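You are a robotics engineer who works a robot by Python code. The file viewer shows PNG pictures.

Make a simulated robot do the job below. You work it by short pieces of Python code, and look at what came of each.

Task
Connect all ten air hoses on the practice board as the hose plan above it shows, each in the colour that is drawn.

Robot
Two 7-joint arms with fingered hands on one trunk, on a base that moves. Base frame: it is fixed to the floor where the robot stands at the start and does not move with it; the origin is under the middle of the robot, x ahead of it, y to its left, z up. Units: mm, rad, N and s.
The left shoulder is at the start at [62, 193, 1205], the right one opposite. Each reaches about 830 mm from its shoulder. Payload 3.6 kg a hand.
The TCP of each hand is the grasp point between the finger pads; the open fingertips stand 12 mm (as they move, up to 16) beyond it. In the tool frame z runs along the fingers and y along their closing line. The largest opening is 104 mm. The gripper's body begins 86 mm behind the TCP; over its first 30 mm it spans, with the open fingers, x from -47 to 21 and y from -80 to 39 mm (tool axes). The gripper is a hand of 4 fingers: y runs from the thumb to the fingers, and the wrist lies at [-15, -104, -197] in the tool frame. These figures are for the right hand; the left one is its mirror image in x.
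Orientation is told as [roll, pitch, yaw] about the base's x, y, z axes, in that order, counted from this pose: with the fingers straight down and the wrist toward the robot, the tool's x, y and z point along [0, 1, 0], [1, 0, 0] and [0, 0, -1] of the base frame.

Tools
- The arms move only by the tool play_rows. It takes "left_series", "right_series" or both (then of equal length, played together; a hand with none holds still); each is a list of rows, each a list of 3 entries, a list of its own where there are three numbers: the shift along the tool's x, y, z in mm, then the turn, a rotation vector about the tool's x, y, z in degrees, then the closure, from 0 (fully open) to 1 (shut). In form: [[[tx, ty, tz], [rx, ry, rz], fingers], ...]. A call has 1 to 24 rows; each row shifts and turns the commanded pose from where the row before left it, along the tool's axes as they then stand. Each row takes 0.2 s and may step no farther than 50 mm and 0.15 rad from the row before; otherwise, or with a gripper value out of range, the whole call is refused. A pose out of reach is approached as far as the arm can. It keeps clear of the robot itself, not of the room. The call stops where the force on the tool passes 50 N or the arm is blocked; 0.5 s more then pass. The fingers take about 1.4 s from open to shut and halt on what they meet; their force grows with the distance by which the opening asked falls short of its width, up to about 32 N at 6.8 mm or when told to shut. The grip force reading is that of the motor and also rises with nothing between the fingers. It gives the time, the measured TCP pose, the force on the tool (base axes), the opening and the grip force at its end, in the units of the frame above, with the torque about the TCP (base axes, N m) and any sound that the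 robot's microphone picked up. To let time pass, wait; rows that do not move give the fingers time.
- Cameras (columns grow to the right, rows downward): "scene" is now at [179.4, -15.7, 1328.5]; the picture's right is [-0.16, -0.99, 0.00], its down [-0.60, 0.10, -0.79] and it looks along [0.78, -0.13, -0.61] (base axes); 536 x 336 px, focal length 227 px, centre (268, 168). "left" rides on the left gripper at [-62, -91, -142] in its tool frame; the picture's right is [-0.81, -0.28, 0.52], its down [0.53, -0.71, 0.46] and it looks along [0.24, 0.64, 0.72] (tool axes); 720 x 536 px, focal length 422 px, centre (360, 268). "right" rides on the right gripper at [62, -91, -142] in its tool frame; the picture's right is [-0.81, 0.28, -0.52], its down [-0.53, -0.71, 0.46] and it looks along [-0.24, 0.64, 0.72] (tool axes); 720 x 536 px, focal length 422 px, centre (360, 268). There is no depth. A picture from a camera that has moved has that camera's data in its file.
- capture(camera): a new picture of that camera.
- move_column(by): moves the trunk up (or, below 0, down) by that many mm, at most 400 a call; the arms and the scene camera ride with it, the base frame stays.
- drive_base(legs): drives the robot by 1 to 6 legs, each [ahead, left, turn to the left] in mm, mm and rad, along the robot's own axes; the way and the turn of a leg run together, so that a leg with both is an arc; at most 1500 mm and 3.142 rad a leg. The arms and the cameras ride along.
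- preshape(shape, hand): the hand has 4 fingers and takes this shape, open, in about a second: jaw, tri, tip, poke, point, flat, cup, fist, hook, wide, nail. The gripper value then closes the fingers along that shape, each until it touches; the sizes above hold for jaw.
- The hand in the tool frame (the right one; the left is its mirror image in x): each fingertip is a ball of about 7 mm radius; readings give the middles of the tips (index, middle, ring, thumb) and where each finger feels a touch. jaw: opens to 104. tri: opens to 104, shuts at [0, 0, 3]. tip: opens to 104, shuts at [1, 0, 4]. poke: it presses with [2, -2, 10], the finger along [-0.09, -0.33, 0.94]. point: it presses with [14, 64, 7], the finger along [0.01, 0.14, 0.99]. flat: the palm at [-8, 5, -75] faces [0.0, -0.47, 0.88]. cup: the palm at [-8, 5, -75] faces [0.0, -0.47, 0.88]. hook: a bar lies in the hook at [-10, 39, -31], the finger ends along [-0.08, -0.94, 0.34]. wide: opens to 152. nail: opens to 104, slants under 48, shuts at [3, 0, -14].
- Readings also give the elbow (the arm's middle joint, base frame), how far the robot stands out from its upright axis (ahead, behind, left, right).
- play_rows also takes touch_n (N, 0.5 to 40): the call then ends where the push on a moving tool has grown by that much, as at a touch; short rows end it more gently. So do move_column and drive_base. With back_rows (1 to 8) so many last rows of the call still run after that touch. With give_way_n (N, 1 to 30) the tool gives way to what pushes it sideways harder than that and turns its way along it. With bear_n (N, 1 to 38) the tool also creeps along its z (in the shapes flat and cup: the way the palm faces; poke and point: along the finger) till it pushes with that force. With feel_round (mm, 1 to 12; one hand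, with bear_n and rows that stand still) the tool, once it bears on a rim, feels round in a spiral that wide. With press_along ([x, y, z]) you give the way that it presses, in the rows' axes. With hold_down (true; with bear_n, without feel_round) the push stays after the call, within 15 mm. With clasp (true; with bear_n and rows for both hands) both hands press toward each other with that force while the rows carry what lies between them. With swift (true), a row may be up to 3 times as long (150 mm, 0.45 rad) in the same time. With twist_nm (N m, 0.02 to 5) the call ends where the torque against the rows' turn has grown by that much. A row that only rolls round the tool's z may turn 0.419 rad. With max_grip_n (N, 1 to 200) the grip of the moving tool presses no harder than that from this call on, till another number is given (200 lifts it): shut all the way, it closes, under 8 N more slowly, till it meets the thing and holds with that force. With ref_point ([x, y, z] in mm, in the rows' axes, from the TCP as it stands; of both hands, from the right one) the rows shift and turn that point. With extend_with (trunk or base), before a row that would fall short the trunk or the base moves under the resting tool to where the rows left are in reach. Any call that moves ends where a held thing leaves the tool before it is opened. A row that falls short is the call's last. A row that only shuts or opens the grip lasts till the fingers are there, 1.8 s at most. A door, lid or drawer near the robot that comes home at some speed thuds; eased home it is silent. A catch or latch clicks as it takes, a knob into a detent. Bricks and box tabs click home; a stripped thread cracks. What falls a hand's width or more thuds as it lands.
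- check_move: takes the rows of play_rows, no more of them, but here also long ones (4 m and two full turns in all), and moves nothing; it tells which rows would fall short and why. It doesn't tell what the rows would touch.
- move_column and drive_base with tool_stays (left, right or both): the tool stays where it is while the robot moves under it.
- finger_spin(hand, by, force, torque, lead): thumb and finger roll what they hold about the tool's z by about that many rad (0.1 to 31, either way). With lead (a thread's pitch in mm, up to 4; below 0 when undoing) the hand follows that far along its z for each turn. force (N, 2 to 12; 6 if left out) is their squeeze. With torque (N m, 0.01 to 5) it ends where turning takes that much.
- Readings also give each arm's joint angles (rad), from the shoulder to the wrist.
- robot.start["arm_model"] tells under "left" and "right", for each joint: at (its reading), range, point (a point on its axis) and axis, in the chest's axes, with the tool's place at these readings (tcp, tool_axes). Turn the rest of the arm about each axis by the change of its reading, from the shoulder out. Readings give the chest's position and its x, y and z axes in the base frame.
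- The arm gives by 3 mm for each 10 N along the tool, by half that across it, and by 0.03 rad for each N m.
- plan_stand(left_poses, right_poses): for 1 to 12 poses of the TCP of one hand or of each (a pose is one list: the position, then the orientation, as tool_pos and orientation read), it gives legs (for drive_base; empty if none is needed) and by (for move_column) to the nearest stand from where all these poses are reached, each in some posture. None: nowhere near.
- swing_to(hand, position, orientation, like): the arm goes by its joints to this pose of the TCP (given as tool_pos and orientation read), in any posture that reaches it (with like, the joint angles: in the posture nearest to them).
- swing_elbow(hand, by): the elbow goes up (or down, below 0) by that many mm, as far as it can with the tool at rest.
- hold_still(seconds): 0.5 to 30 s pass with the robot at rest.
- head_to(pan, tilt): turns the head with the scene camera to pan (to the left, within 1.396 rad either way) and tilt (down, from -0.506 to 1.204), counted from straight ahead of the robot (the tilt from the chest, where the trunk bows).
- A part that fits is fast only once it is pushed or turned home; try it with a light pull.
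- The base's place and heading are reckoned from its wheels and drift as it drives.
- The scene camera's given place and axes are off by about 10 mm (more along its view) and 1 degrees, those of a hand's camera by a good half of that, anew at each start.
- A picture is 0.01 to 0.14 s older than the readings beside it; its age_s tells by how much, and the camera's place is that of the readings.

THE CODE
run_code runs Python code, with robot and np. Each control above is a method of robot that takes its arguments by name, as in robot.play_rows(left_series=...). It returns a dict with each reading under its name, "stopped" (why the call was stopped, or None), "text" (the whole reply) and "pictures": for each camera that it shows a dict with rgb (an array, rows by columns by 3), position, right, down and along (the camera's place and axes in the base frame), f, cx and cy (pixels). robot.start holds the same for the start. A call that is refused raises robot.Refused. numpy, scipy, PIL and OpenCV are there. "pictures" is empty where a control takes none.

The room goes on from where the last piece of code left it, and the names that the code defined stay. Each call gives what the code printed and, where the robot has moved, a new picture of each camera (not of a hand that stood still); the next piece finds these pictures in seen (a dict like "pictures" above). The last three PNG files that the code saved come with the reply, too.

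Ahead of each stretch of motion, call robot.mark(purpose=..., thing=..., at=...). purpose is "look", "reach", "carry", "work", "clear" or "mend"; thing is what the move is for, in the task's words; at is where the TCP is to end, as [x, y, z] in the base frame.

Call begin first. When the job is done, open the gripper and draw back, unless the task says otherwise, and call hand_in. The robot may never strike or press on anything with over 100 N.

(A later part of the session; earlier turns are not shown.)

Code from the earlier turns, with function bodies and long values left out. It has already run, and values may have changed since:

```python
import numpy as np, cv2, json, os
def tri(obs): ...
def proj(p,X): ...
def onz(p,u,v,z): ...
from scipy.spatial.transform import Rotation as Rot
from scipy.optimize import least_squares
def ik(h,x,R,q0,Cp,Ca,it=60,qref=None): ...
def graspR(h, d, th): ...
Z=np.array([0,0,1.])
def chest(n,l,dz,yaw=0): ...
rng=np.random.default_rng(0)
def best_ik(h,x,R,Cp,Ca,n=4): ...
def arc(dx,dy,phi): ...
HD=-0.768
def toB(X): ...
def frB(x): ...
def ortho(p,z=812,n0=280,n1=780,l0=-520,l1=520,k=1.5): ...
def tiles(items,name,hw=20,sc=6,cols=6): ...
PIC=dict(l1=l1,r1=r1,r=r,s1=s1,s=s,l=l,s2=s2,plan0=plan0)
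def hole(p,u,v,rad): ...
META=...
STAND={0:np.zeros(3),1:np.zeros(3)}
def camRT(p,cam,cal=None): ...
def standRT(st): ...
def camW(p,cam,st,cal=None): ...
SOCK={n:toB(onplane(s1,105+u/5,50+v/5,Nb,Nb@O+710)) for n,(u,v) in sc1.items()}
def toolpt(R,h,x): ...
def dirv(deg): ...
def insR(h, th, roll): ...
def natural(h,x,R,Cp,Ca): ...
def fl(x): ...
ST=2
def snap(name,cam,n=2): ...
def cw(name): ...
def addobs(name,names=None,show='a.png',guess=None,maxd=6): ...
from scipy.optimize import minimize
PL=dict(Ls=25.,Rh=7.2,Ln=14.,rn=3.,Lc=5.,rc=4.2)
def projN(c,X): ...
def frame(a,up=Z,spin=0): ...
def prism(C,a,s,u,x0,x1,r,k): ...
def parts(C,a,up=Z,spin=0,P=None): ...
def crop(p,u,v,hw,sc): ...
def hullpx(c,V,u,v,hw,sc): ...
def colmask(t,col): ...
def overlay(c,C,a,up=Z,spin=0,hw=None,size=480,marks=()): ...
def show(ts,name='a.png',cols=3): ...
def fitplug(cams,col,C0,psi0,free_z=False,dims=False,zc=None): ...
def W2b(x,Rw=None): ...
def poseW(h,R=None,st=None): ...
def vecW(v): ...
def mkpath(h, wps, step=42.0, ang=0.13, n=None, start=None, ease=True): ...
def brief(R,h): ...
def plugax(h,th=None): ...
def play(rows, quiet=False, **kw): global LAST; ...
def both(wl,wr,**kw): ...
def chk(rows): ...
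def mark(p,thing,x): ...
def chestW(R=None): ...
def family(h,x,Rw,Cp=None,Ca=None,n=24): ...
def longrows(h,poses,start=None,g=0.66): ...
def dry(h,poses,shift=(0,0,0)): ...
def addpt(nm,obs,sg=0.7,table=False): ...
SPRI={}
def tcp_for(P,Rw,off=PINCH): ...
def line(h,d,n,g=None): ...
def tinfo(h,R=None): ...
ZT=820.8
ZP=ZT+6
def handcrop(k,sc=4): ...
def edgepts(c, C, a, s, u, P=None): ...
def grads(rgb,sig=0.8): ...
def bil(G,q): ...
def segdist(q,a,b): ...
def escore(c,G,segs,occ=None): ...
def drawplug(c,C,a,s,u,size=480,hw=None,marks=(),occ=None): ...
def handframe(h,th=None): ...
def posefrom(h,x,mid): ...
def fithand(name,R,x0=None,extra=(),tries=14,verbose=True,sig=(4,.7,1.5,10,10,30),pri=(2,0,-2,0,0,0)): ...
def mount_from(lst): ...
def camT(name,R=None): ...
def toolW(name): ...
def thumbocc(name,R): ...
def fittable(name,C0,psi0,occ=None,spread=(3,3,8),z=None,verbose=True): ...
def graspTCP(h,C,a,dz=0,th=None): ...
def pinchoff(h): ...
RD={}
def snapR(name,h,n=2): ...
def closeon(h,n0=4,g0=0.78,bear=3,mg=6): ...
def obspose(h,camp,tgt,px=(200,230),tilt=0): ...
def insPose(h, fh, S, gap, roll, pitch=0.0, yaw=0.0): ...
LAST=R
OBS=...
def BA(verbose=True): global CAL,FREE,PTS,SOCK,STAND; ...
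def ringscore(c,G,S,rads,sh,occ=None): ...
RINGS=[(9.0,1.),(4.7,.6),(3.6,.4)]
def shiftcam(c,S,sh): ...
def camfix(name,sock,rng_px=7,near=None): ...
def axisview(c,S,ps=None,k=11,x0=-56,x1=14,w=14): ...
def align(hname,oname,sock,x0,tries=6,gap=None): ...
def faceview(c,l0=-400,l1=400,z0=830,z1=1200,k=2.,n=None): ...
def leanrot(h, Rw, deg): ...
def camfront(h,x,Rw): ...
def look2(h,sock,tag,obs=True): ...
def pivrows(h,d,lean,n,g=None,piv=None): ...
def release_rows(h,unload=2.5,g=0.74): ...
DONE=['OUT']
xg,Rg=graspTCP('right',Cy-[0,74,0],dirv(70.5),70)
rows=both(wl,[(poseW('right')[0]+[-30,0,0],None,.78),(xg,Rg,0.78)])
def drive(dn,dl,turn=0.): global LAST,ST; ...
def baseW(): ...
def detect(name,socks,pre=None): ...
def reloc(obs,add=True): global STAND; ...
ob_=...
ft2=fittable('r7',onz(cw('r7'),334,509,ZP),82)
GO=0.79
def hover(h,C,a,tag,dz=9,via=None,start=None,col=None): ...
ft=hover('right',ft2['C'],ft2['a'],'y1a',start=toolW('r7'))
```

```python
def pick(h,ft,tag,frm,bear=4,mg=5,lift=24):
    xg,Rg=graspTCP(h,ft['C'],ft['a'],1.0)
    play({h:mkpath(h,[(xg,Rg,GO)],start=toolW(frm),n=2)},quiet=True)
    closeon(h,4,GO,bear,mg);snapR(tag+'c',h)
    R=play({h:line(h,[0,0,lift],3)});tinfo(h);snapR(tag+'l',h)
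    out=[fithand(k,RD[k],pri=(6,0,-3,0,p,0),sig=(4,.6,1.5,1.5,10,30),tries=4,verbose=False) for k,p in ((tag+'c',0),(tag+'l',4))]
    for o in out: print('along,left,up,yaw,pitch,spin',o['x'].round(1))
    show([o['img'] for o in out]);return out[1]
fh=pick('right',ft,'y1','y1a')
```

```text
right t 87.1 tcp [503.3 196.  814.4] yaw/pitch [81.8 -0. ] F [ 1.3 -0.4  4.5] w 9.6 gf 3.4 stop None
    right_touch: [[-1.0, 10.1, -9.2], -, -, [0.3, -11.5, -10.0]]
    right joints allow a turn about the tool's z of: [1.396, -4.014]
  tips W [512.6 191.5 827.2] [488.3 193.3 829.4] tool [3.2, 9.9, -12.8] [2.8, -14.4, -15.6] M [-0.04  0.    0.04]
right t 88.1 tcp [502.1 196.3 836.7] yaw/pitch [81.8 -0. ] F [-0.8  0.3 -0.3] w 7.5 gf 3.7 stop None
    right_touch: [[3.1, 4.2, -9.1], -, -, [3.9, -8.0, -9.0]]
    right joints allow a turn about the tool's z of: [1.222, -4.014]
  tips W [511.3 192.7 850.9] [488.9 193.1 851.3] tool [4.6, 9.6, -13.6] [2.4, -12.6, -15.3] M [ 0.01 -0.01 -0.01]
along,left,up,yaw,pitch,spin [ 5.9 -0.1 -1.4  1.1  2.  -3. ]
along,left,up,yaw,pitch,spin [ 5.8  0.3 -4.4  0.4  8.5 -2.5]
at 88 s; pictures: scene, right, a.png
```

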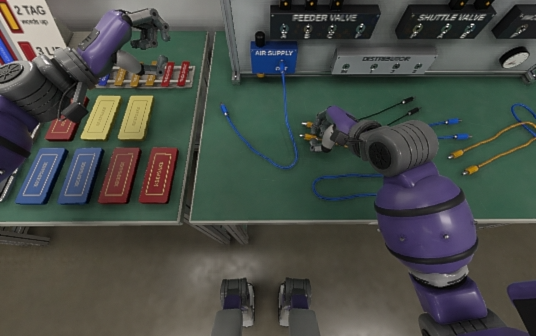

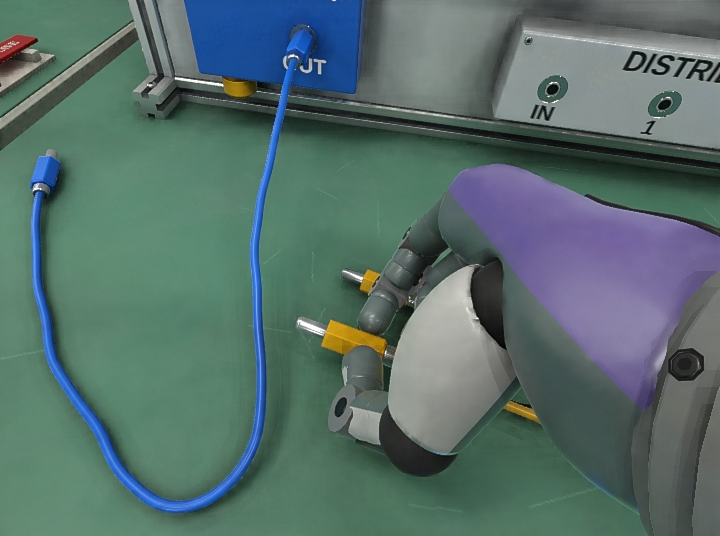

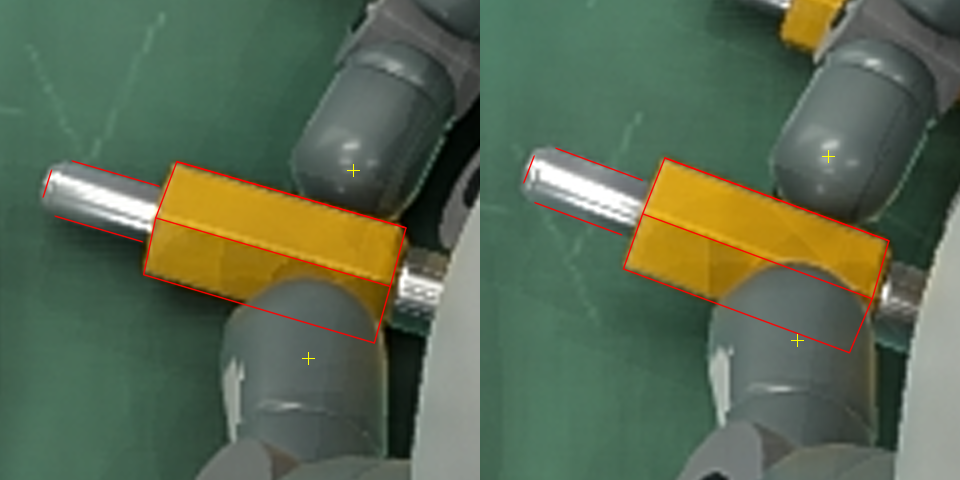

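```python
c=cw('l21');print('plan dots',tri([(c,417,39),(cw('s1'),403/3,45/3)]),tri([(c,525,51),(cw('s1'),643/3,63/3)]))
def carry(h,fh,sock,roll,gap=14,via=None,mg=12,lean=0,dry_=False,other=None):
    S=SOCK[sock];x1,R1=insPose(h,fh,S,gap,roll)
    if lean:
        tipW=x1+R1@fh['tip'];R1=leanrot(h,R1,lean)@R1;x1=tipW-R1@fh['tip']
    x0,Rs=poseW(h);print('cam front at home',camfront(h,x1+[gap+12,0,0],R1))
    wp=(via or [])+[(x1+[-30,0,-3],R1,1.),(x1,R1,1.)]
    if other is None: rows={h:mkpath(h,wp,step=30,ang=0.11)}
    else: rows=both(wp,other,step=30,ang=.11) if h=='left' else both(other,wp,step=30,ang=.11)
    t=chk(rows)
    if 'every row' not in t or dry_: return None
    mark('carry','hose plug to '+NAMES[sock],x1+[gap+12,0,0])
    R=play(rows,max_grip_n=mg);tinfo(h);print(R[h+'_joint angles']);return R
NAMES=dict(RED='RED PUSHER',BLUE='BLUE PUSHER',GOLD='GOLD PUSHER',LOAD='SHUTTLE LOAD',LASER='SHUTTLE LASER',GRIP='GRIPPER',fA='FEEDER VALVE A',fB='FEEDER VALVE B',fC='FEEDER VALVE C',fP='FEEDER VALVE P',sP='SHUTTLE VALVE P',sA='SHUTTLE VALVE A',sB='SHUTTLE VALVE B',vP='VACUUM VALVE P',vA='VACUUM VALVE A',OUT='AIR SUPPLY OUT',IN='DISTRIBUTOR IN',d1='DISTRIBUTOR 1',d2='DISTRIBUTOR 2',d3='DISTRIBUTOR 3')
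x0,Rs=poseW('right')
R=carry('right',fh,'fB',35,via=[(x0+[15,0,55],Rot.from_rotvec([0,0,-.3]).as_matrix()@Rs,1.)],lean=3)
if R: show(look2('right','fB','y1p'),cols=2)
```

```text
plan dots (array([ 718.02,  259.64, 1208.08]), [0.4, 0.4]) (array([ 718.24,   99.97, 1198.3 ]), [1.2, 1.2])
cam front at home (np.float64(687.5), array([ 202., 1170.]))
check: every row is in reach
right fingertips at the last pose, as now bent (base frame): [[953.0, -101.0, 976.0], [928.0, -87.0, 1010.0], [916.0, -74.0, 1011.0], [964.0, -87.0, 989.0]]
right t 92.0 tcp [643.9 214.4 969.8] yaw/pitch [ 3.3 -5. ] F [-0.1 -0.8 -0.8] w 5.5 gf 5.2 stop None
    right_touch: [[1.3, 3.8, -9.4], -, -, [3.3, -8.2, -9.9]]
    right joints allow a turn about the tool's z of: [0.524, -6.283]
  tips W [643.4 199.9 976.4] [640.4 216.1 989.4] tool [4.7, 8.1, -12.8] [2.4, -12.6, -15.3] M [0.01 0.02 0.02]
[1.335, 0.387, -0.742, 1.754, 0.656, -1.97, 2.585]
at 92 s; pictures: scene, right, a.png
```

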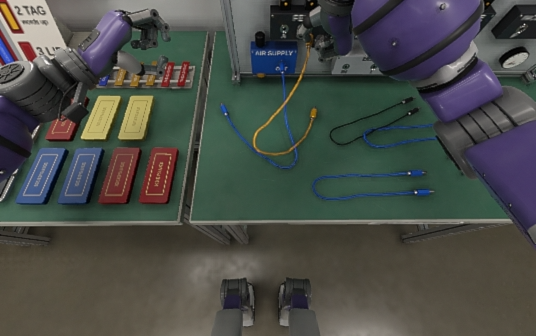

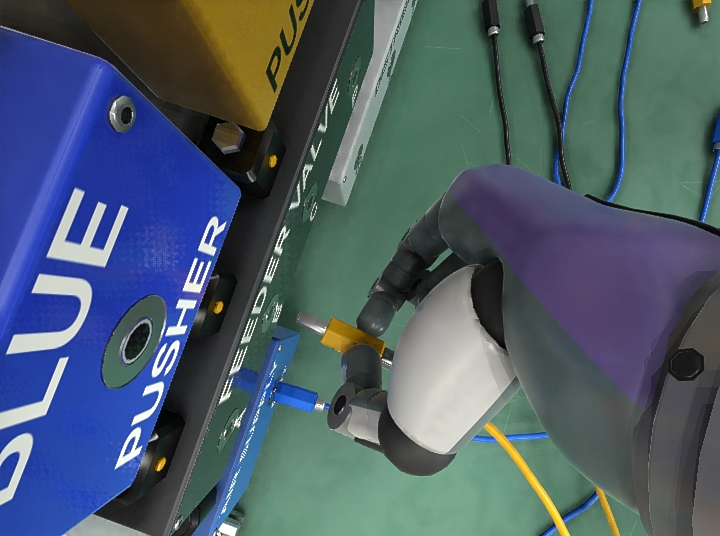

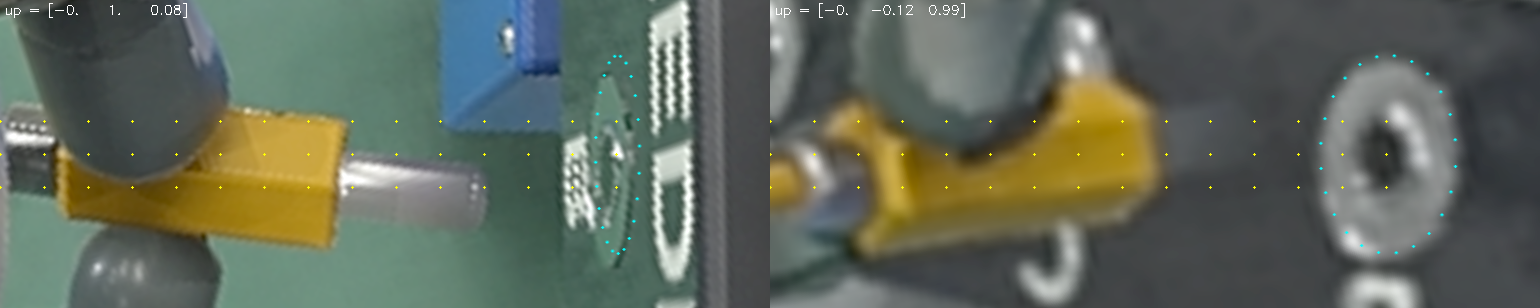

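```python
def ringscore(c,G,S,rads,sh,occ=None):
    an=np.arange(64)*2*np.pi/64;tot=0
    for r_,w in rads:
        Q=projN(c,S+r_*np.c_[0*an,np.cos(an),np.sin(an)])+sh;T=np.roll(Q,-1,0)-np.roll(Q,1,0);L=np.linalg.norm(T,axis=1);Nn=np.c_[-T[:,1],T[:,0]]/L[:,None]
        gx,gy=bil(G[0],Q),bil(G[1],Q)
        gn=np.linalg.norm(gx*Nn[:,:1]+gy*Nn[:,1:],axis=1);gt=np.linalg.norm(gx*Nn[:,1:]-gy*Nn[:,:1],axis=1)
        tot+=w*(np.sqrt(np.minimum(gn,6))*gn**2/(gn**2+(2*gt)**2+.3)).sum()
    return tot
RINGS=[(8.8,1.),(4.6,.4),(3.5,.4)]
RINGFIX={}
def camfix(name,sock,rng_px=8):
    c=cw(name);S=SOCK[sock];G=grads(c['rgb'],0.8);d=(S-c['position'])@c['along'];sp=1.2*c['f']/d+.5
    if name in RINGFIX:   # ring centre in mm of the uncorrected axis view
        e=np.cross([1.,0,0],S-c['position']);e/=np.linalg.norm(e);e*=np.sign(e[2] if abs(e[2])>abs(e[1]) else e[1])
        sh=proj(c,S+np.array([RINGFIX[name][0],0,0])+e*RINGFIX[name][1])-proj(c,S);return shiftcam(c,S,sh),sh
    f=lambda sh:-ringscore(c,G,S,RINGS,sh)+2*(sh@sh)/sp**2
    g=np.arange(-rng_px,rng_px+.1,.6);b=min((f(np.array([x,y])),x,y) for x in g for y in g)
    sh=minimize(f,b[1:],method='Nelder-Mead',options=dict(initial_simplex=np.array(b[1:])+np.array([[0,0],[.4,0],[0,.4]]),xatol=.03)).x
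    return shiftcam(c,S,sh),sh
def align(tag,sock,x0,tries=4,obs=True):
    hname=tag+'h';oname=tag+'o' if obs else None
    h=META[hname][0];S=SOCK[sock];R=RD[hname];c,sh=camfix(hname,sock);cT=camT(hname)
    Rw=np.array([c['right'],c['down'],c['along']]).T@np.array([cT['right'],cT['down'],cT['along']]);xw=c['position']-Rw@cT['position']
    f=np.array(R[h+'_fingertips']);mid=(f[0]+f[3])/2;occ=thumbocc(hname,R)[:1]
    G=[grads(c['rgb'],1.8),grads(c['rgb'],.8)];o=None
    if oname:
        o,sho=camfix(oname,sock,4.5);Go=[grads(o['rgb'],1.1),grads(o['rgb'],.6)];ko=o['f']/((S-o['position'])@o['along'])
        tW=xw+Rw@f[3];jW=xw+Rw@(f[3]+[0,-19,-4]);mW=xw+Rw@(f[3]+[0,-25,-35])
        occo=[(proj(o,tW),proj(o,jW),8*ko),(proj(o,jW+Rw@[5,0,0]),proj(o,jW-Rw@[5,0,0]),8.5*ko),(proj(o,jW),proj(o,mW),9*ko)]
    ray_=(xw+Rw@mid-c['position']);ray_/=np.linalg.norm(ray_)
    def P(x):
        C,a,s_,u=posefrom(h,x[:6],mid);return xw+Rw@C,Rw@a,Rw@s_,Rw@u
    pri=np.array([6,0,-4.5,0,10,0,0,0]);sig=np.array([4,.6,2,4,10,30,1.5,1.])
    def Po(x,both=True):
        p=P(x);return (p[0]+ray_*x[6]+(np.array([x[7],0,0]) if both else 0),)+p[1:]
    def cost(x,lv=1):
        v=-escore(c,G[lv],edgepts(c,*P(x)),occ)*(1.5,1)[lv]+4*(((x-pri)/sig)**2).sum()
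        if o is not None: v-=3*escore(o,Go[lv],edgepts(o,*Po(x)),occo)
        return v
    base=np.r_[x0[:6],0,0];scl=np.array([1,.6,1,4,4,8.,1,1]);res=[]
    cand=sorted([(cost(x,0),i,x) for i,x in enumerate(np.vstack([base,base+rng.normal(size=(400,8))*[1.2,.4,1,3,5,6,1.2,.3]]))])
    for _,_,x in cand[:tries]:
        for lv,st in ((0,1),(1,.5),(1,.3)):
            x=minimize(cost,x,args=(lv,),method='Nelder-Mead',options=dict(initial_simplex=np.vstack([x,x+st*np.diag(scl)]),xatol=.05,fatol=.1,maxfev=260)).x
        res.append((cost(x),x))
    res.sort(key=lambda r:r[0]);L=PL['Ls']/2+PL['Ln']
    print('ring shifts',sh.round(1),sho.round(1) if oname else '')
    for cc,x in res[:3]:
        p=Po(x,False);print('  ',round(cc),x.round(1),'tip-S',(p[0]+p[1]*L-S).round(1),'yaw,pitch',np.degrees([np.arctan2(p[1][1],p[1][0]),np.arcsin(p[1][2])]).round(1))
    x=res[0][1];p=Po(x,False)
    show([axisview(c,S,P(x))]+([axisview(o,S,Po(x))] if oname else []),cols=2)
    tipW=p[0]+p[1]*L;xw2=xw+ray_*x[6]
    return dict(x=x,tipW=tipW,aW=p[1],pose=(xw2,Rw),tip=Rw.T@(tipW-xw2),a=Rw.T@p[1],c=c,o=o,h=h,sock=sock,mid=mid)
al=align('y1p','fB',fh['x']+[0,0,0,0,5,0])
```

```text
ring shifts [ 3.8 -3.5] [0.5 0.5]
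   -1343 [ 6.   0.1 -2.5 -2.8 15.9 -2.4 -0.4 -0.3] tip-S [-11.4  -3.2   2.4] yaw,pitch [-8.2  6.6]
   -1338 [ 6.5 -0.7 -3.7 -2.7 16.  -2.5 -1.9 -0.7] tip-S [-11.   -3.2   2.5] yaw,pitch [-8.1  6.7]
   -1337 [ 6.   0.4 -2.1 -2.8 16.3 -2.4  0.1 -0.3] tip-S [-11.5  -3.2   2.6] yaw,pitch [-8.4  6.9]
at 92 s; pictures: a.png
```

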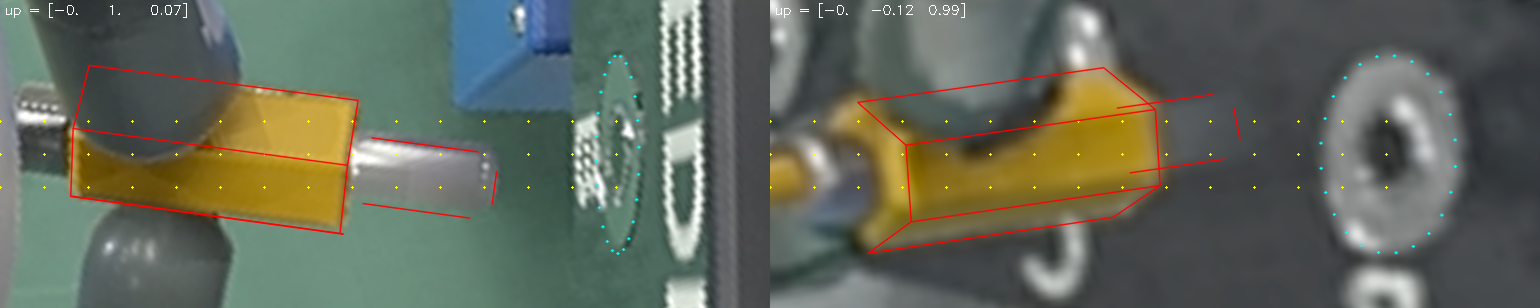

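```python
PL.update(rn=2.8,Rh=6.8)
def rotbetween(a,b):
    v=np.cross(a,b);s_=np.linalg.norm(v);return Rot.from_rotvec(v/(s_+1e-12)*np.arctan2(s_,a@b)).as_matrix()
def goal(al,gap,lean,adj=(0,0,0)):
    h=al['h'];S=SOCK[al['sock']];xw,Rw=al['pose'];tipT=Rw.T@(al['tipW']+adj-xw)
    RA=rotbetween(al['aW'],np.array([1.,0,0]))@Rw;RA=leanrot(h,RA,lean)@RA
    return S-[gap,0,0]-RA@tipT,RA
def approach(al,tag,gap=2,lean=2,adj=(0,0,0)):
    h=al['h'];xA,RA=goal(al,gap,lean,adj);print('cam front at home',camfront(h,xA+[gap+13,0,0],RA))
    rows={h:mkpath(h,[(xA,RA,1.)],start=al['pose'],step=6,ang=.05)}
    if 'every row' not in chk(rows): return
    R=play(rows);print(R[h+'_joint angles']);show(look2(h,al['sock'],tag),'c.png',cols=2)
    return align(tag,al['sock'],al['x'],tries=3)
al2=approach(al,'y1q',lean=2.5,adj=(0,.5,-.2))
```

```text
cam front at home (np.float64(705.0), array([ 203., 1168.]))
check: every row is in reach
right fingertips at the last pose, as now bent (base frame): [[960.0, -108.0, 975.0], [931.0, -102.0, 1015.0], [920.0, -90.0, 1017.0], [970.0, -94.0, 989.0]]
right t 93.2 tcp [652.1 214.6 968. ] yaw/pitch [ 9.9 -9.2] F [-0.7  0.4  0.1] w 6.0 gf 5.4 stop None
    right_touch: [[0.9, 4.2, -8.9], -, -, [3.3, -6.9, -11.3]]
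    right joints allow a turn about the tool's z of: [0.698, -2.094]
[1.419, 0.412, -0.787, 1.646, 0.791, -1.927, 2.468]
ring shifts [-5.6 -3.8] [0.4 0.3]
   -1372 [ 7.4  0.1 -3.  -1.9 16.5 -2.8 -0.6  4. ] tip-S [-5.9 -0.7  0.4] yaw,pitch [-1.2  3.2]
   -1370 [ 7.4  0.1 -3.1 -2.4 16.1 -2.5 -0.6  3.9] tip-S [-5.9 -0.7  0.2] yaw,pitch [-1.3  2.6]
   -1370 [ 7.4  0.2 -2.8 -1.8 16.5 -2.6 -0.3  3.9] tip-S [-5.9 -0.6  0.4] yaw,pitch [-1.1  3.2]
at 93 s; pictures: scene, right, c.png, a.png
```

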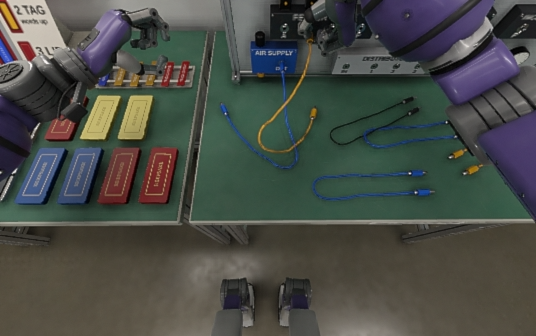

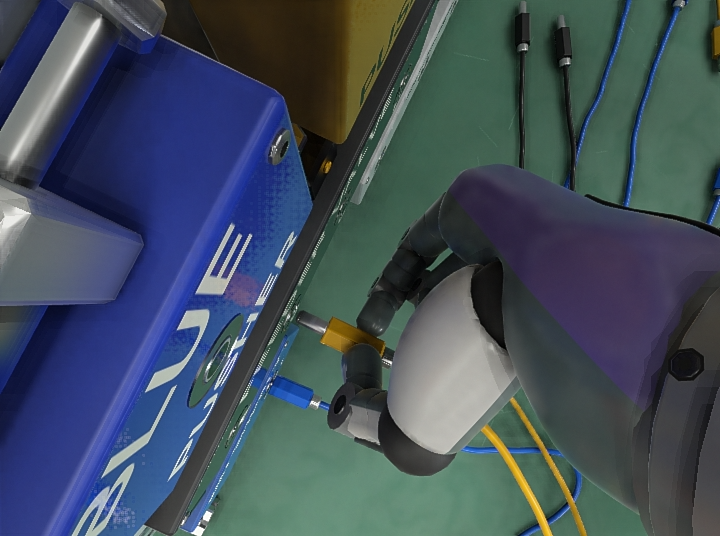

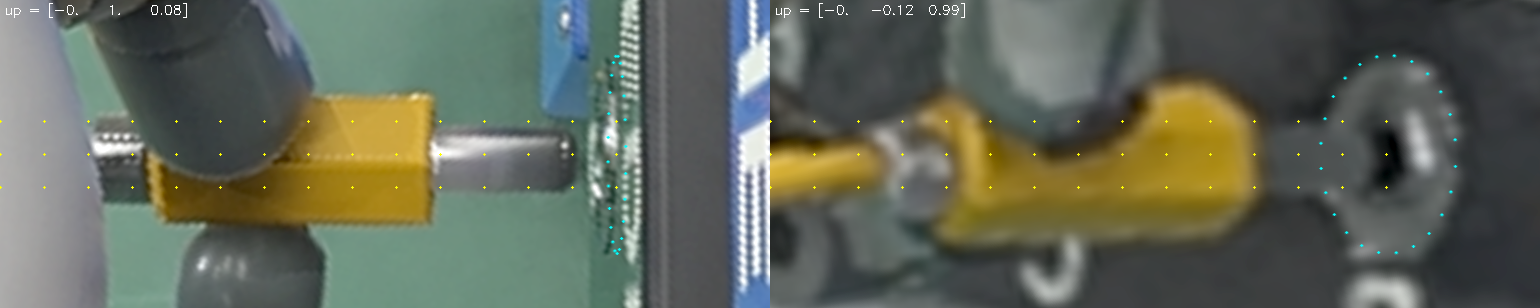

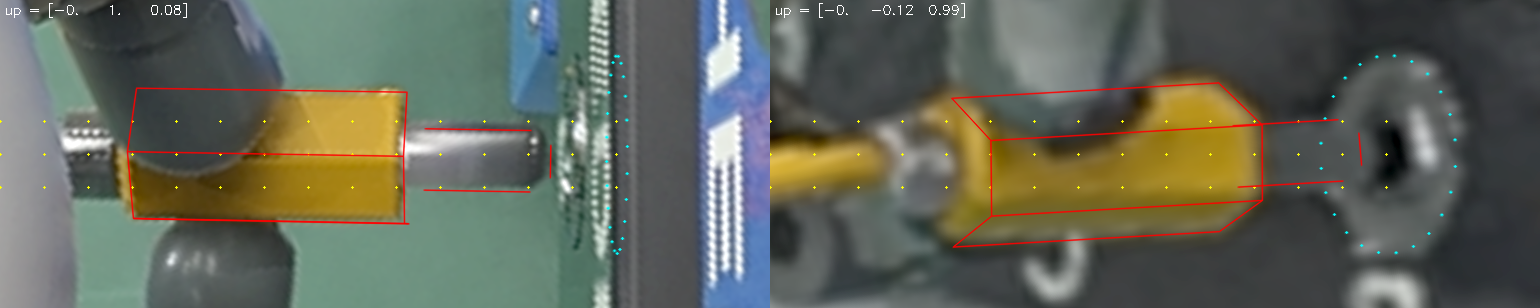

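```python
def feed(h,sock,tag,gap,adj=(0,0),depth=4.):
    mark('work','hose plug into '+NAMES[sock],poseW(h)[0]+[gap+12,0,0])
    n=int(np.ceil((gap+depth-1)/1.5))
    R=play({h:line(h,[1,adj[0],adj[1]],1)+line(h,[gap+depth-1,0,0],n)},touch_n=3);tinfo(h)
    return look2(h,sock,tag)
ims=feed('right','fB','y1r',3,(.5,-.4));show(ims,cols=2)
```

```text
right t 94.7 tcp [658.5 215.8 969.3] yaw/pitch [ 9.9 -9.2] F [-2.9 -0.2 -1.1] w 6.1 gf 8.7 stop None
    right_touch: [[2.2, 4.3, -9.0], -, -, [1.6, -6.5, -10.0]]
    right joints allow a turn about the tool's z of: [0.698, -2.094]
  tips W [658.8 200.  976. ] [656.3 217.  989.1] tool [3.6, 9.0, -14.1] [2.4, -12.6, -15.3] M [ 0.07 -0.06 -0.04]
at 95 s; pictures: scene, right, a.png
```

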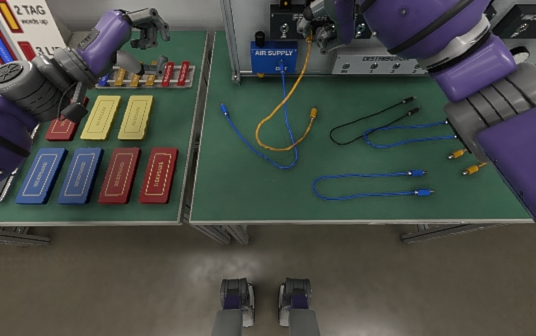

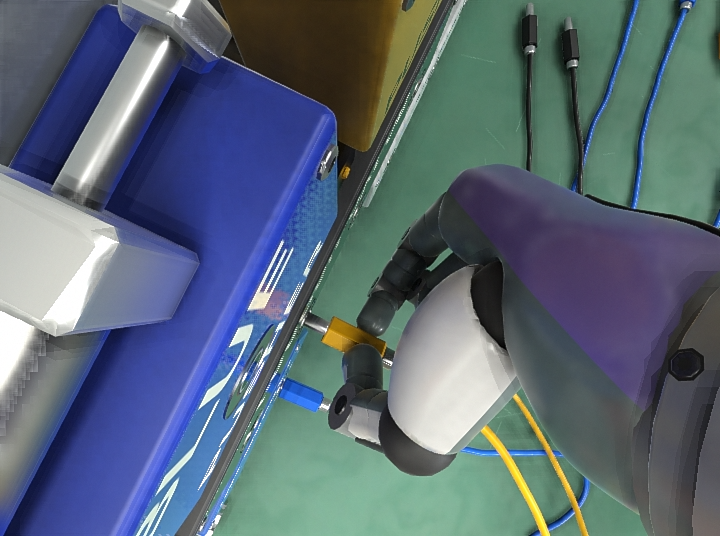

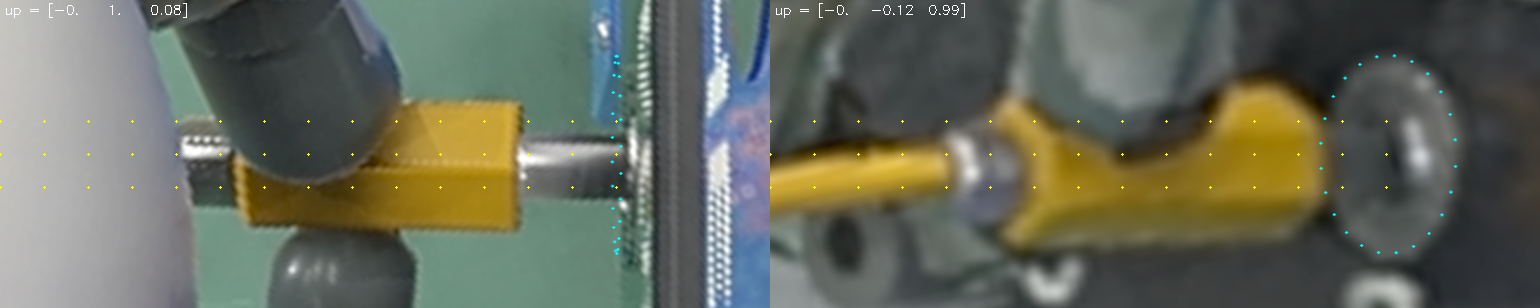

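```python
def push(h,sock,tag,d=17,lean=3,lat=(0,0),tn=18,mg=26,wait=4):
    if wait: play({h:[[[0,0,0],[0,0,0],1.0]]*wait},max_grip_n=mg,quiet=True)
    R=play({h:pivrows(h,[d,lat[0],lat[1]],lean,int(np.ceil(d/1.8)))},touch_n=tn);tinfo(h)
    return R,look2(h,sock,tag)
R,ims=push('right','fB','y1s',lat=(-.3,1.));show(ims,cols=2);print(camfront('right',*toolW('y1sh')))
```

```text
right t 97.9 tcp [669.7 214.5 970.2] yaw/pitch [ 8.1 -7.5] F [-16.3  -1.   -2.1] w 3.5 gf 25.8 stop None
    right_touch: [[3.3, 4.4, -9.1], -, -, [2.2, -7.3, -8.8]]
    right joints allow a turn about the tool's z of: [0.873, -6.283]
    heard: snap
  tips W [669.5 198.5 976.2] [666.8 215.6 989.5] tool [3.6, 9.6, -13.7] [2.2, -12.1, -15.2] M [ 0.03 -0.08 -0.1 ]
(np.float64(699.6), array([ 201., 1169.]))
at 98 s; pictures: scene, right, a.png
```

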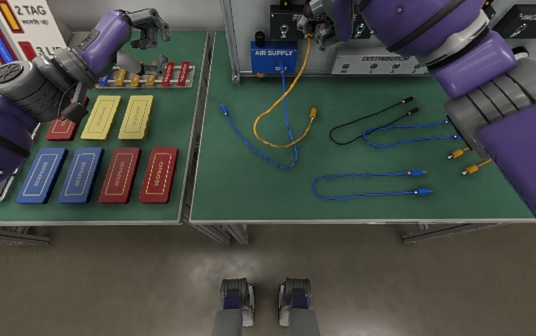

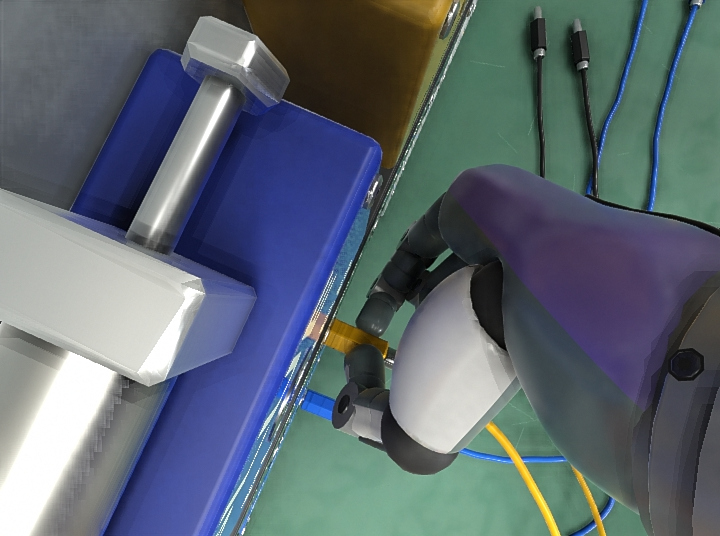

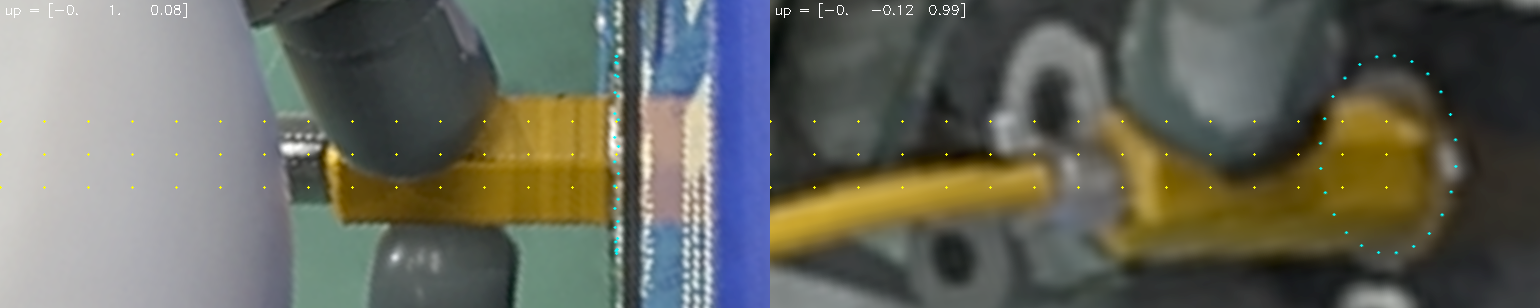

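```python
def pull(h,sock,d=13):
    mark('work','light pull on the plug in '+NAMES[sock],poseW(h)[0]-[3,0,0])
    x0=poseW(h)[0];R=play({h:line(h,[-d,0,0],4)+line(h,[0,0,0],2)});print('  hand moved',(poseW(h)[0]-x0).round(1));return vecW(R[h+'_contact_force'])[0]
def letgo(h,sock,unload=2.,out=(-16,0,0),up=30):
    x,Rw=poseW(h);u=Rw@handframe(h)[2];mark('clear','hose plug in '+NAMES[sock],x+u*up+out)
    rows=[[fl(Rw.T@np.array([unload,0,0])),[0,0,0],0.74],[[0,0,0],[0,0,0],0.74]];play({h:rows},quiet=True)
    DONE.append(sock);return (x+[unload,0,0]+u*up+out,Rw,0.75)
f=pull('right','fB')
if f>3:
    w=letgo('right','fB');R=play(dict(right=mkpath('right',[w,(w[0]+[-35,-15,5],None,GO)])))
    snapR('r8','right');snapR('l22','left');snap('s7','scene',4)
    show([ortho(cw('s7'),ZP,400,700,50,450,3.)] if False else [crop(PIC['s7'],290,115,65,6)])
```

```text
right t 99.2 tcp [667.2 215.9 970. ] yaw/pitch [ 8.2 -7.2] F [ 8.3  1.9 -0.8] w 3.5 gf 26.3 stop None
    right_touch: [[5.1, 3.9, -7.5], -, -, [5.2, -7.2, -8.9]]
    right joints allow a turn about the tool's z of: [0.698, -6.283]
  hand moved [-2.4  1.4 -0.2]
right t 101.2 tcp [624.5 182.7 998. ] yaw/pitch [ 8. -7.] F [0.  0.4 0.4] w 21.1 gf 0.1 stop None
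    right joints allow a turn about the tool's z of: [0.524, -6.283]
at 101 s; pictures: scene, right, a.png
```

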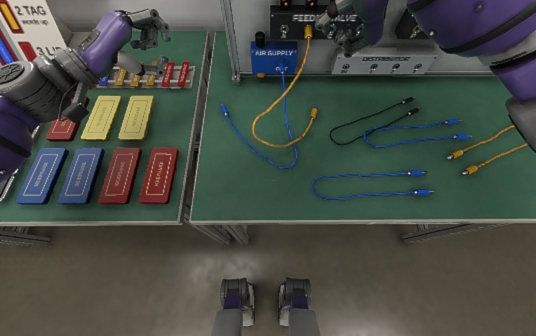

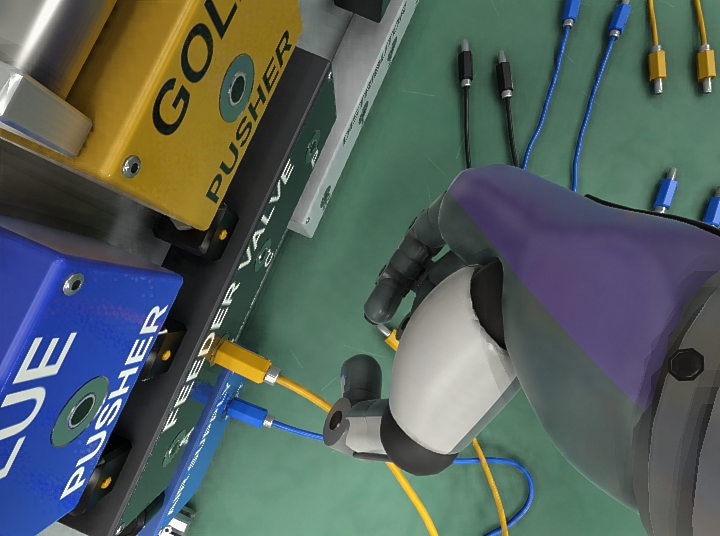

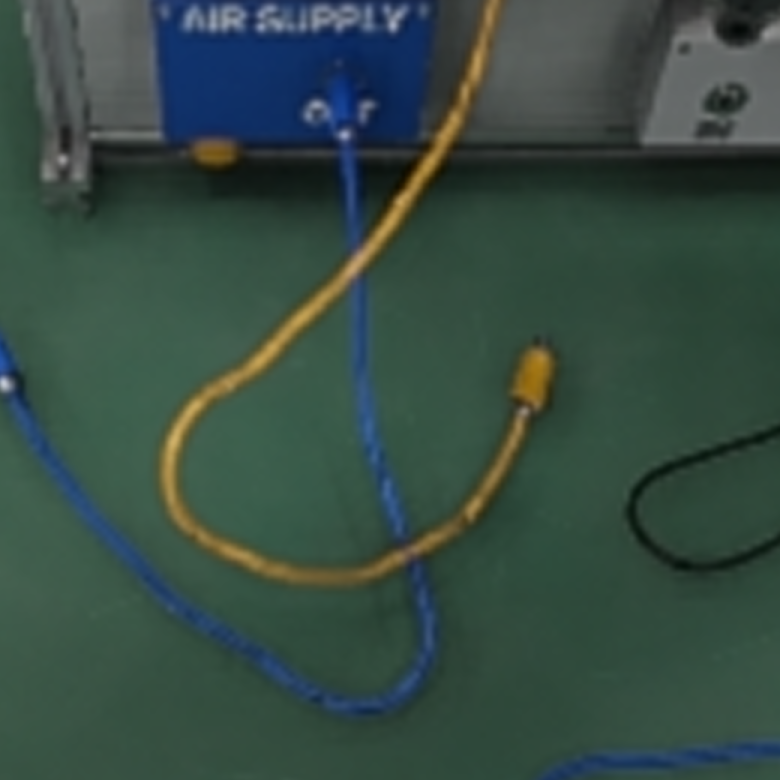

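```python
c=cw('s7');print(onz(c,314.2,113,ZP),onz(c,315.2,106.5,ZP),onz(c,312.3,118.5,ZP))
print('tip',tri([(c,315.2,106.7),(cw('r8'),379,326)]),tri([(c,315,107.7),(cw('r8'),389,335)]))
show([crop(PIC['r8'],390,335,30,8),crop(PIC['l22'],660,440,60,4),crop(PIC['s7'],314,113,15,16)])
print(proj(cw('l22'),onz(c,314.2,113,ZP)))
for k in ('y1ph','y1qh','y1rh'): print(k,proj(cw(k),onz(c,314.2,113,ZP)))
```

```text
[586.8  178.05 826.8 ] [607.44 173.55 826.8 ] [569.82 184.4  826.8 ]
tip (array([608.01, 171.99, 824.9 ]), [1.2, 1.2]) (array([598.03, 175.19, 833.21]), [1.0, 1.0])
[757.75 413.75]
y1ph [447.22 317.67]
y1qh [443.54 324.19]
y1rh [452.96 329.29]
at 101 s; pictures: a.png
```

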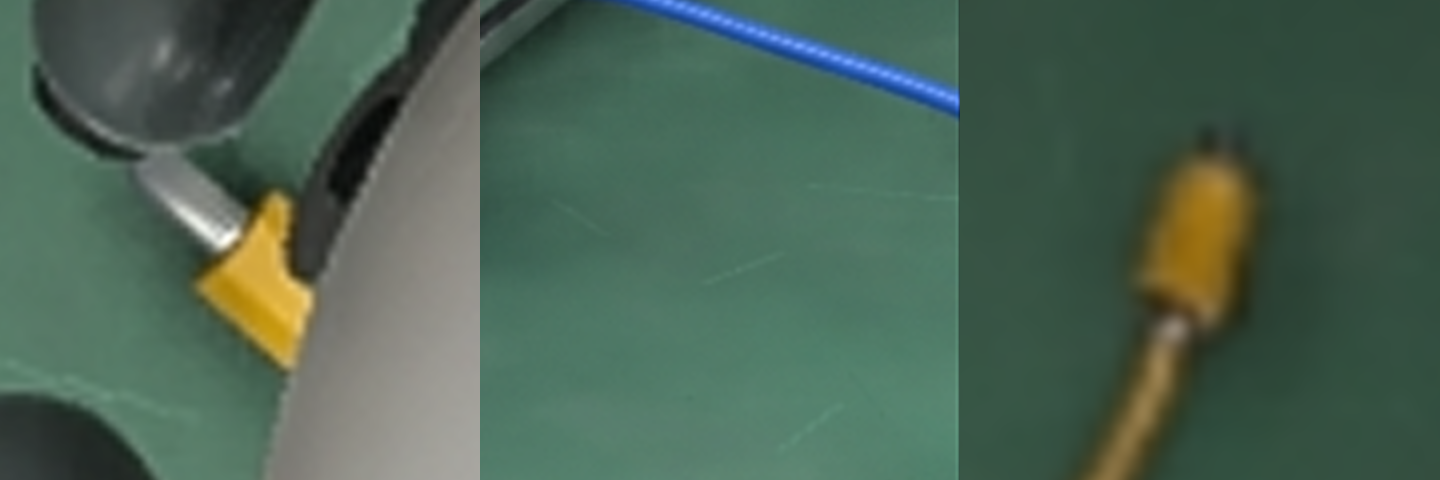

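```python
def dir3(psi,pit): return dirv(psi)*np.cos(np.radians(pit))+Z*np.sin(np.radians(pit))
def handocc(name):
    # coarse mask of the hand's own fingers in its camera: list of (a,b,r) capsules in pixels
    R=RD[name];h=META[name][0];o=thumbocc(name,R);m=(lambda u,v:np.array([u if h=='right' else 720-u,v],float))
    return o+[(m(450,330),m(435,415),58.),(m(560,300),m(600,450),95.),(m(425,280),m(412,325),16.),(m(345,435),m(400,440),26.)]
def fitfree(names,C0,psi0,pit0=0,spread=(3,3,2,6,8),table=True,tries=5,wts=None,spin0=0):
    cs=[cw(k) for k in names];occ=[handocc(k) if k in RD and META[k][0]!='scene' else None for k in names]
    Gs=[[grads(c['rgb'],max(.9,2.0*180/np.linalg.norm(C0-c['position'])*c['f']/422)),grads(c['rgb'],.7)] for c in cs]
    wts=wts or [1]*len(cs)
    def ps(x): return (C0+x[:3],)+frame(dir3(psi0+x[3],pit0+x[4]),Z,np.radians(spin0+x[5]))
    def low(p):
        h=PL['Ls']/2;return min(prism(*p,-h,h,PL['Rh'],6)[:,2].min(),prism(*p,h,h+PL['Ln']-.7,PL['rn']-.3,12)[:,2].min())
    def cost(x,lv=1):
        p=ps(x);v=-sum(w*escore(c,G[lv],edgepts(c,*p),o) for c,G,o,w in zip(cs,Gs,occ,wts))+0.01*(x[:5]**2).sum()
        if table: v+=6*(low(p)-ZT)**2
        return v
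    X=rng.normal(size=(700,6))*[*spread,20]
    if table:
        for x in X: x[2]+=ZT-low(ps(x))
    cand=sorted([(cost(x,0),i,x) for i,x in enumerate(X)]);res=[]
    for _,_,x in cand[:tries]:
        for lv,st in ((0,1),(1,.5),(1,.3)):
            x=minimize(cost,x,args=(lv,),method='Nelder-Mead',options=dict(initial_simplex=np.vstack([x,x+st*np.diag([1,1,1,4,4,10.])]),xatol=.05,fatol=.1,maxfev=250)).x
        res.append((cost(x),x))
    res.sort(key=lambda r:r[0])
    for cc,x in res[:4]:print('  ',round(cc),(C0+x[:3]).round(1),'psi,pitch,spin',(x[3:]+[psi0,pit0,spin0]).round(1))
    x=res[0][1];p=ps(x);show([drawplug(c,*p,hw=32*c['f']/((p[0]-c['position'])@c['along'])) for c in cs])
    return dict(C=p[0],a=p[1],psi=psi0+x[3],pit=pit0+x[4],spin=spin0+x[5],ps=p)
ff=fitfree(['r8','s7'],np.array([584,179,832.]),-15,-20,wts=[1,3])
```

```text
-465 [585.  178.6 826.4] psi,pitch,spin [-20.3  -0.6   1.1]
   -465 [585.  178.7 826.5] psi,pitch,spin [-20.5  -1.8  -0. ]
   -465 [585.  178.8 826.6] psi,pitch,spin [-20.8  -1.1   1.3]
   -465 [585.  178.8 826.6] psi,pitch,spin [-20.9  -1.2   1.5]
at 101 s; pictures: a.png
```

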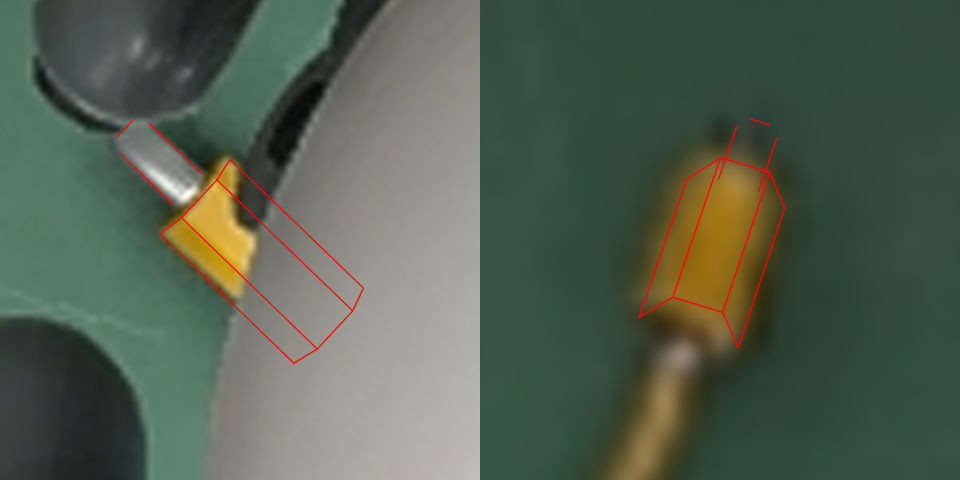

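```python
DL=50-baseW()[1];sh=np.array([0,-DL,0])
xg,Rg=graspTCP('left',ff['C'],dirv(-20.5),0)
xo,Ro=obspose('right',np.array([450,-130,1020.]),[686,190,990],tilt=15);print(xo)
rows=both([(np.array([555,160,1015.])+sh,Rg,GO)],[(poseW('right')[0]+[-45,-25,10],None,GO),(xo+sh,Ro,GO)]);print(len(rows['left']))
t=chk(rows)
print(dry('left',[(np.array([555,160,1015.]),Rg),(xg,Rg)],(0,DL,0)))
if 'every row' in t:
    mark('reach','yellow hose plug for RED PUSHER',xg)
    R=play(rows);drive(0,DL);snapR('r9','right');snapR('l23','left');snap('s8','scene',3)
```

```text
[604.77 -46.79 982.44]
21
check: every row is in reach
left fingertips at the last pose, as now bent (base frame): [[1052.0, 127.0, 1029.0], [1022.0, 139.0, 1053.0], [1010.0, 155.0, 1052.0], [1017.0, 111.0, 1030.0]]
right fingertips at the last pose, as now bent (base frame): [[931.0, -70.0, 1005.0], [892.0, -84.0, 1008.0], [885.0, -102.0, 1007.0], [907.0, -66.0, 981.0]]
every row is in reach
left t 106.1 tcp [ 553.9  414.6 1015.1] yaw/pitch [-20.4  -0. ] F [ 0.1 -0.7  1.1] w 22.7 gf 0.0 stop None
    left joints allow a turn about the tool's z of: [6.283, 0.0]
    right joints allow a turn about the tool's z of: [2.793, -4.887]
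right t 106.1 tcp [603.8 206.6 983.8] yaw/pitch [115.5  -4.4] F [ 0.8  0.1 -0.1] w 21.4 gf 0.0 stop None
    left joints allow a turn about the tool's z of: [6.283, 0.0]
    right joints allow a turn about the tool's z of: [2.793, -4.887]
drive None [75.4 48.8  0.2]
at 109 s; pictures: scene, right, left
```

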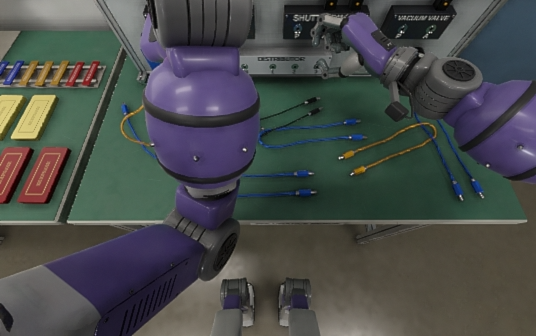

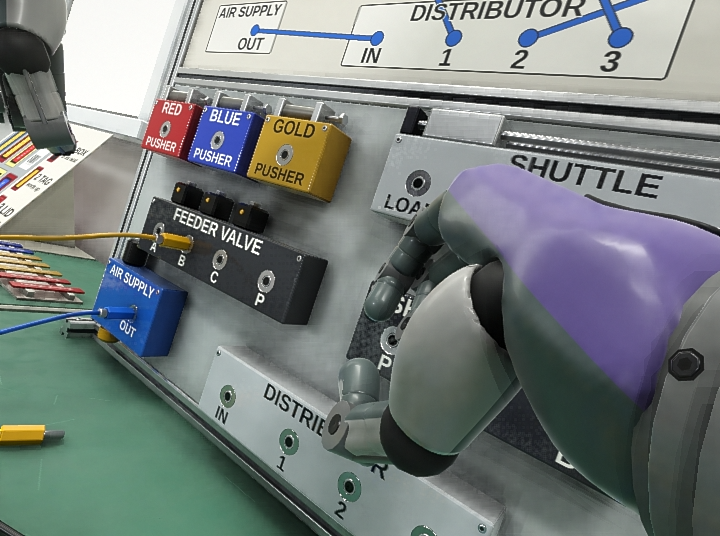

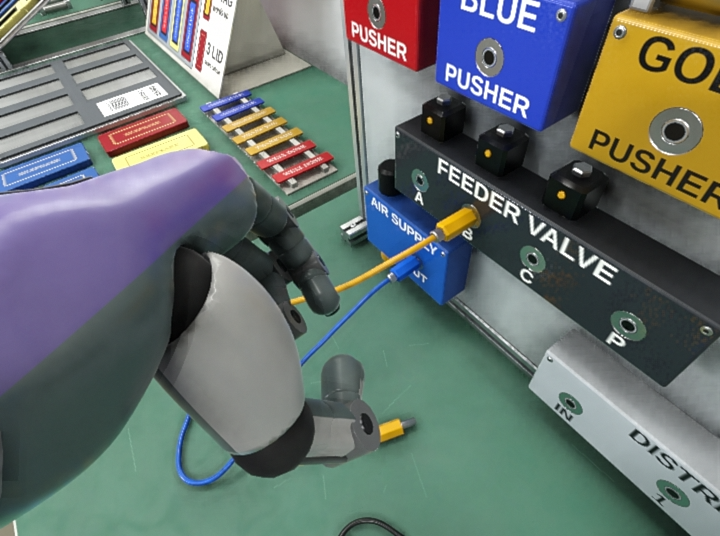

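```python
reloc(detect('r9',['RED','BLUE','GOLD','LOAD','fC','fP','IN','d1','d2'])+detect('l23',['RED','BLUE','GOLD','fA','fC','fP','IN','d1']))
ff=fitfree(['l23','r9'],ff['C'],-20,0,spread=(2,2,1,4,3),tries=3);os.rename('a.png','c.png')
mark('reach','yellow hose plug for RED PUSHER',graspTCP('left',ff['C'],dirv(ff['psi']))[0])
ft=hover('left',np.r_[ff['C'][:2],ZP],dirv(ff['psi']),'y2a',start=toolW('l23'))
```

```text
stand [ 1.1 -1.9 -3.2] base [76.3 50.1  0.1] resid mm [('RED', 1.3), ('BLUE', 1.1), ('GOLD', 0.6), ('LOAD', 0.2), ('fC', 0.8), ('fP', 0.6), ('IN', 0.7), ('d1', 0.6), ('d2', 0.7), ('RED', 1.4), ('BLUE', 1.3), ('GOLD', 0.7), ('fA', 0.8), ('fC', 0.7), ('fP', 0.6), ('IN', 0.8), ('d1', 1.1)]
   -612 [584.7 175.4 827.6] psi,pitch,spin [-24.2   3.1   3.6]
   -611 [584.8 175.4 827.5] psi,pitch,spin [-24.9   3.5   3.5]
   -608 [584.4 175.3 827.5] psi,pitch,spin [-22.5   1.2   0.4]
check: every row is in reach
left fingertips at the last pose, as now bent (base frame): [[907.0, -63.0, 838.0], [877.0, -49.0, 863.0], [866.0, -33.0, 862.0], [871.0, -77.0, 839.0]]
left t 110.9 tcp [581.1 175.3 824.8] yaw/pitch [-23.9  -0.3] F [-0.1  0.8 -0.1] w 22.7 gf 0.0 stop None
    left joints allow a turn about the tool's z of: [6.283, -1.047]
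y2a plug [586.1 179.  826.8] psi -18.4 spin 4 score [-827, -827, -818, -818, -817]
at 111 s; pictures: scene, left, b.png, c.png, a.png
```

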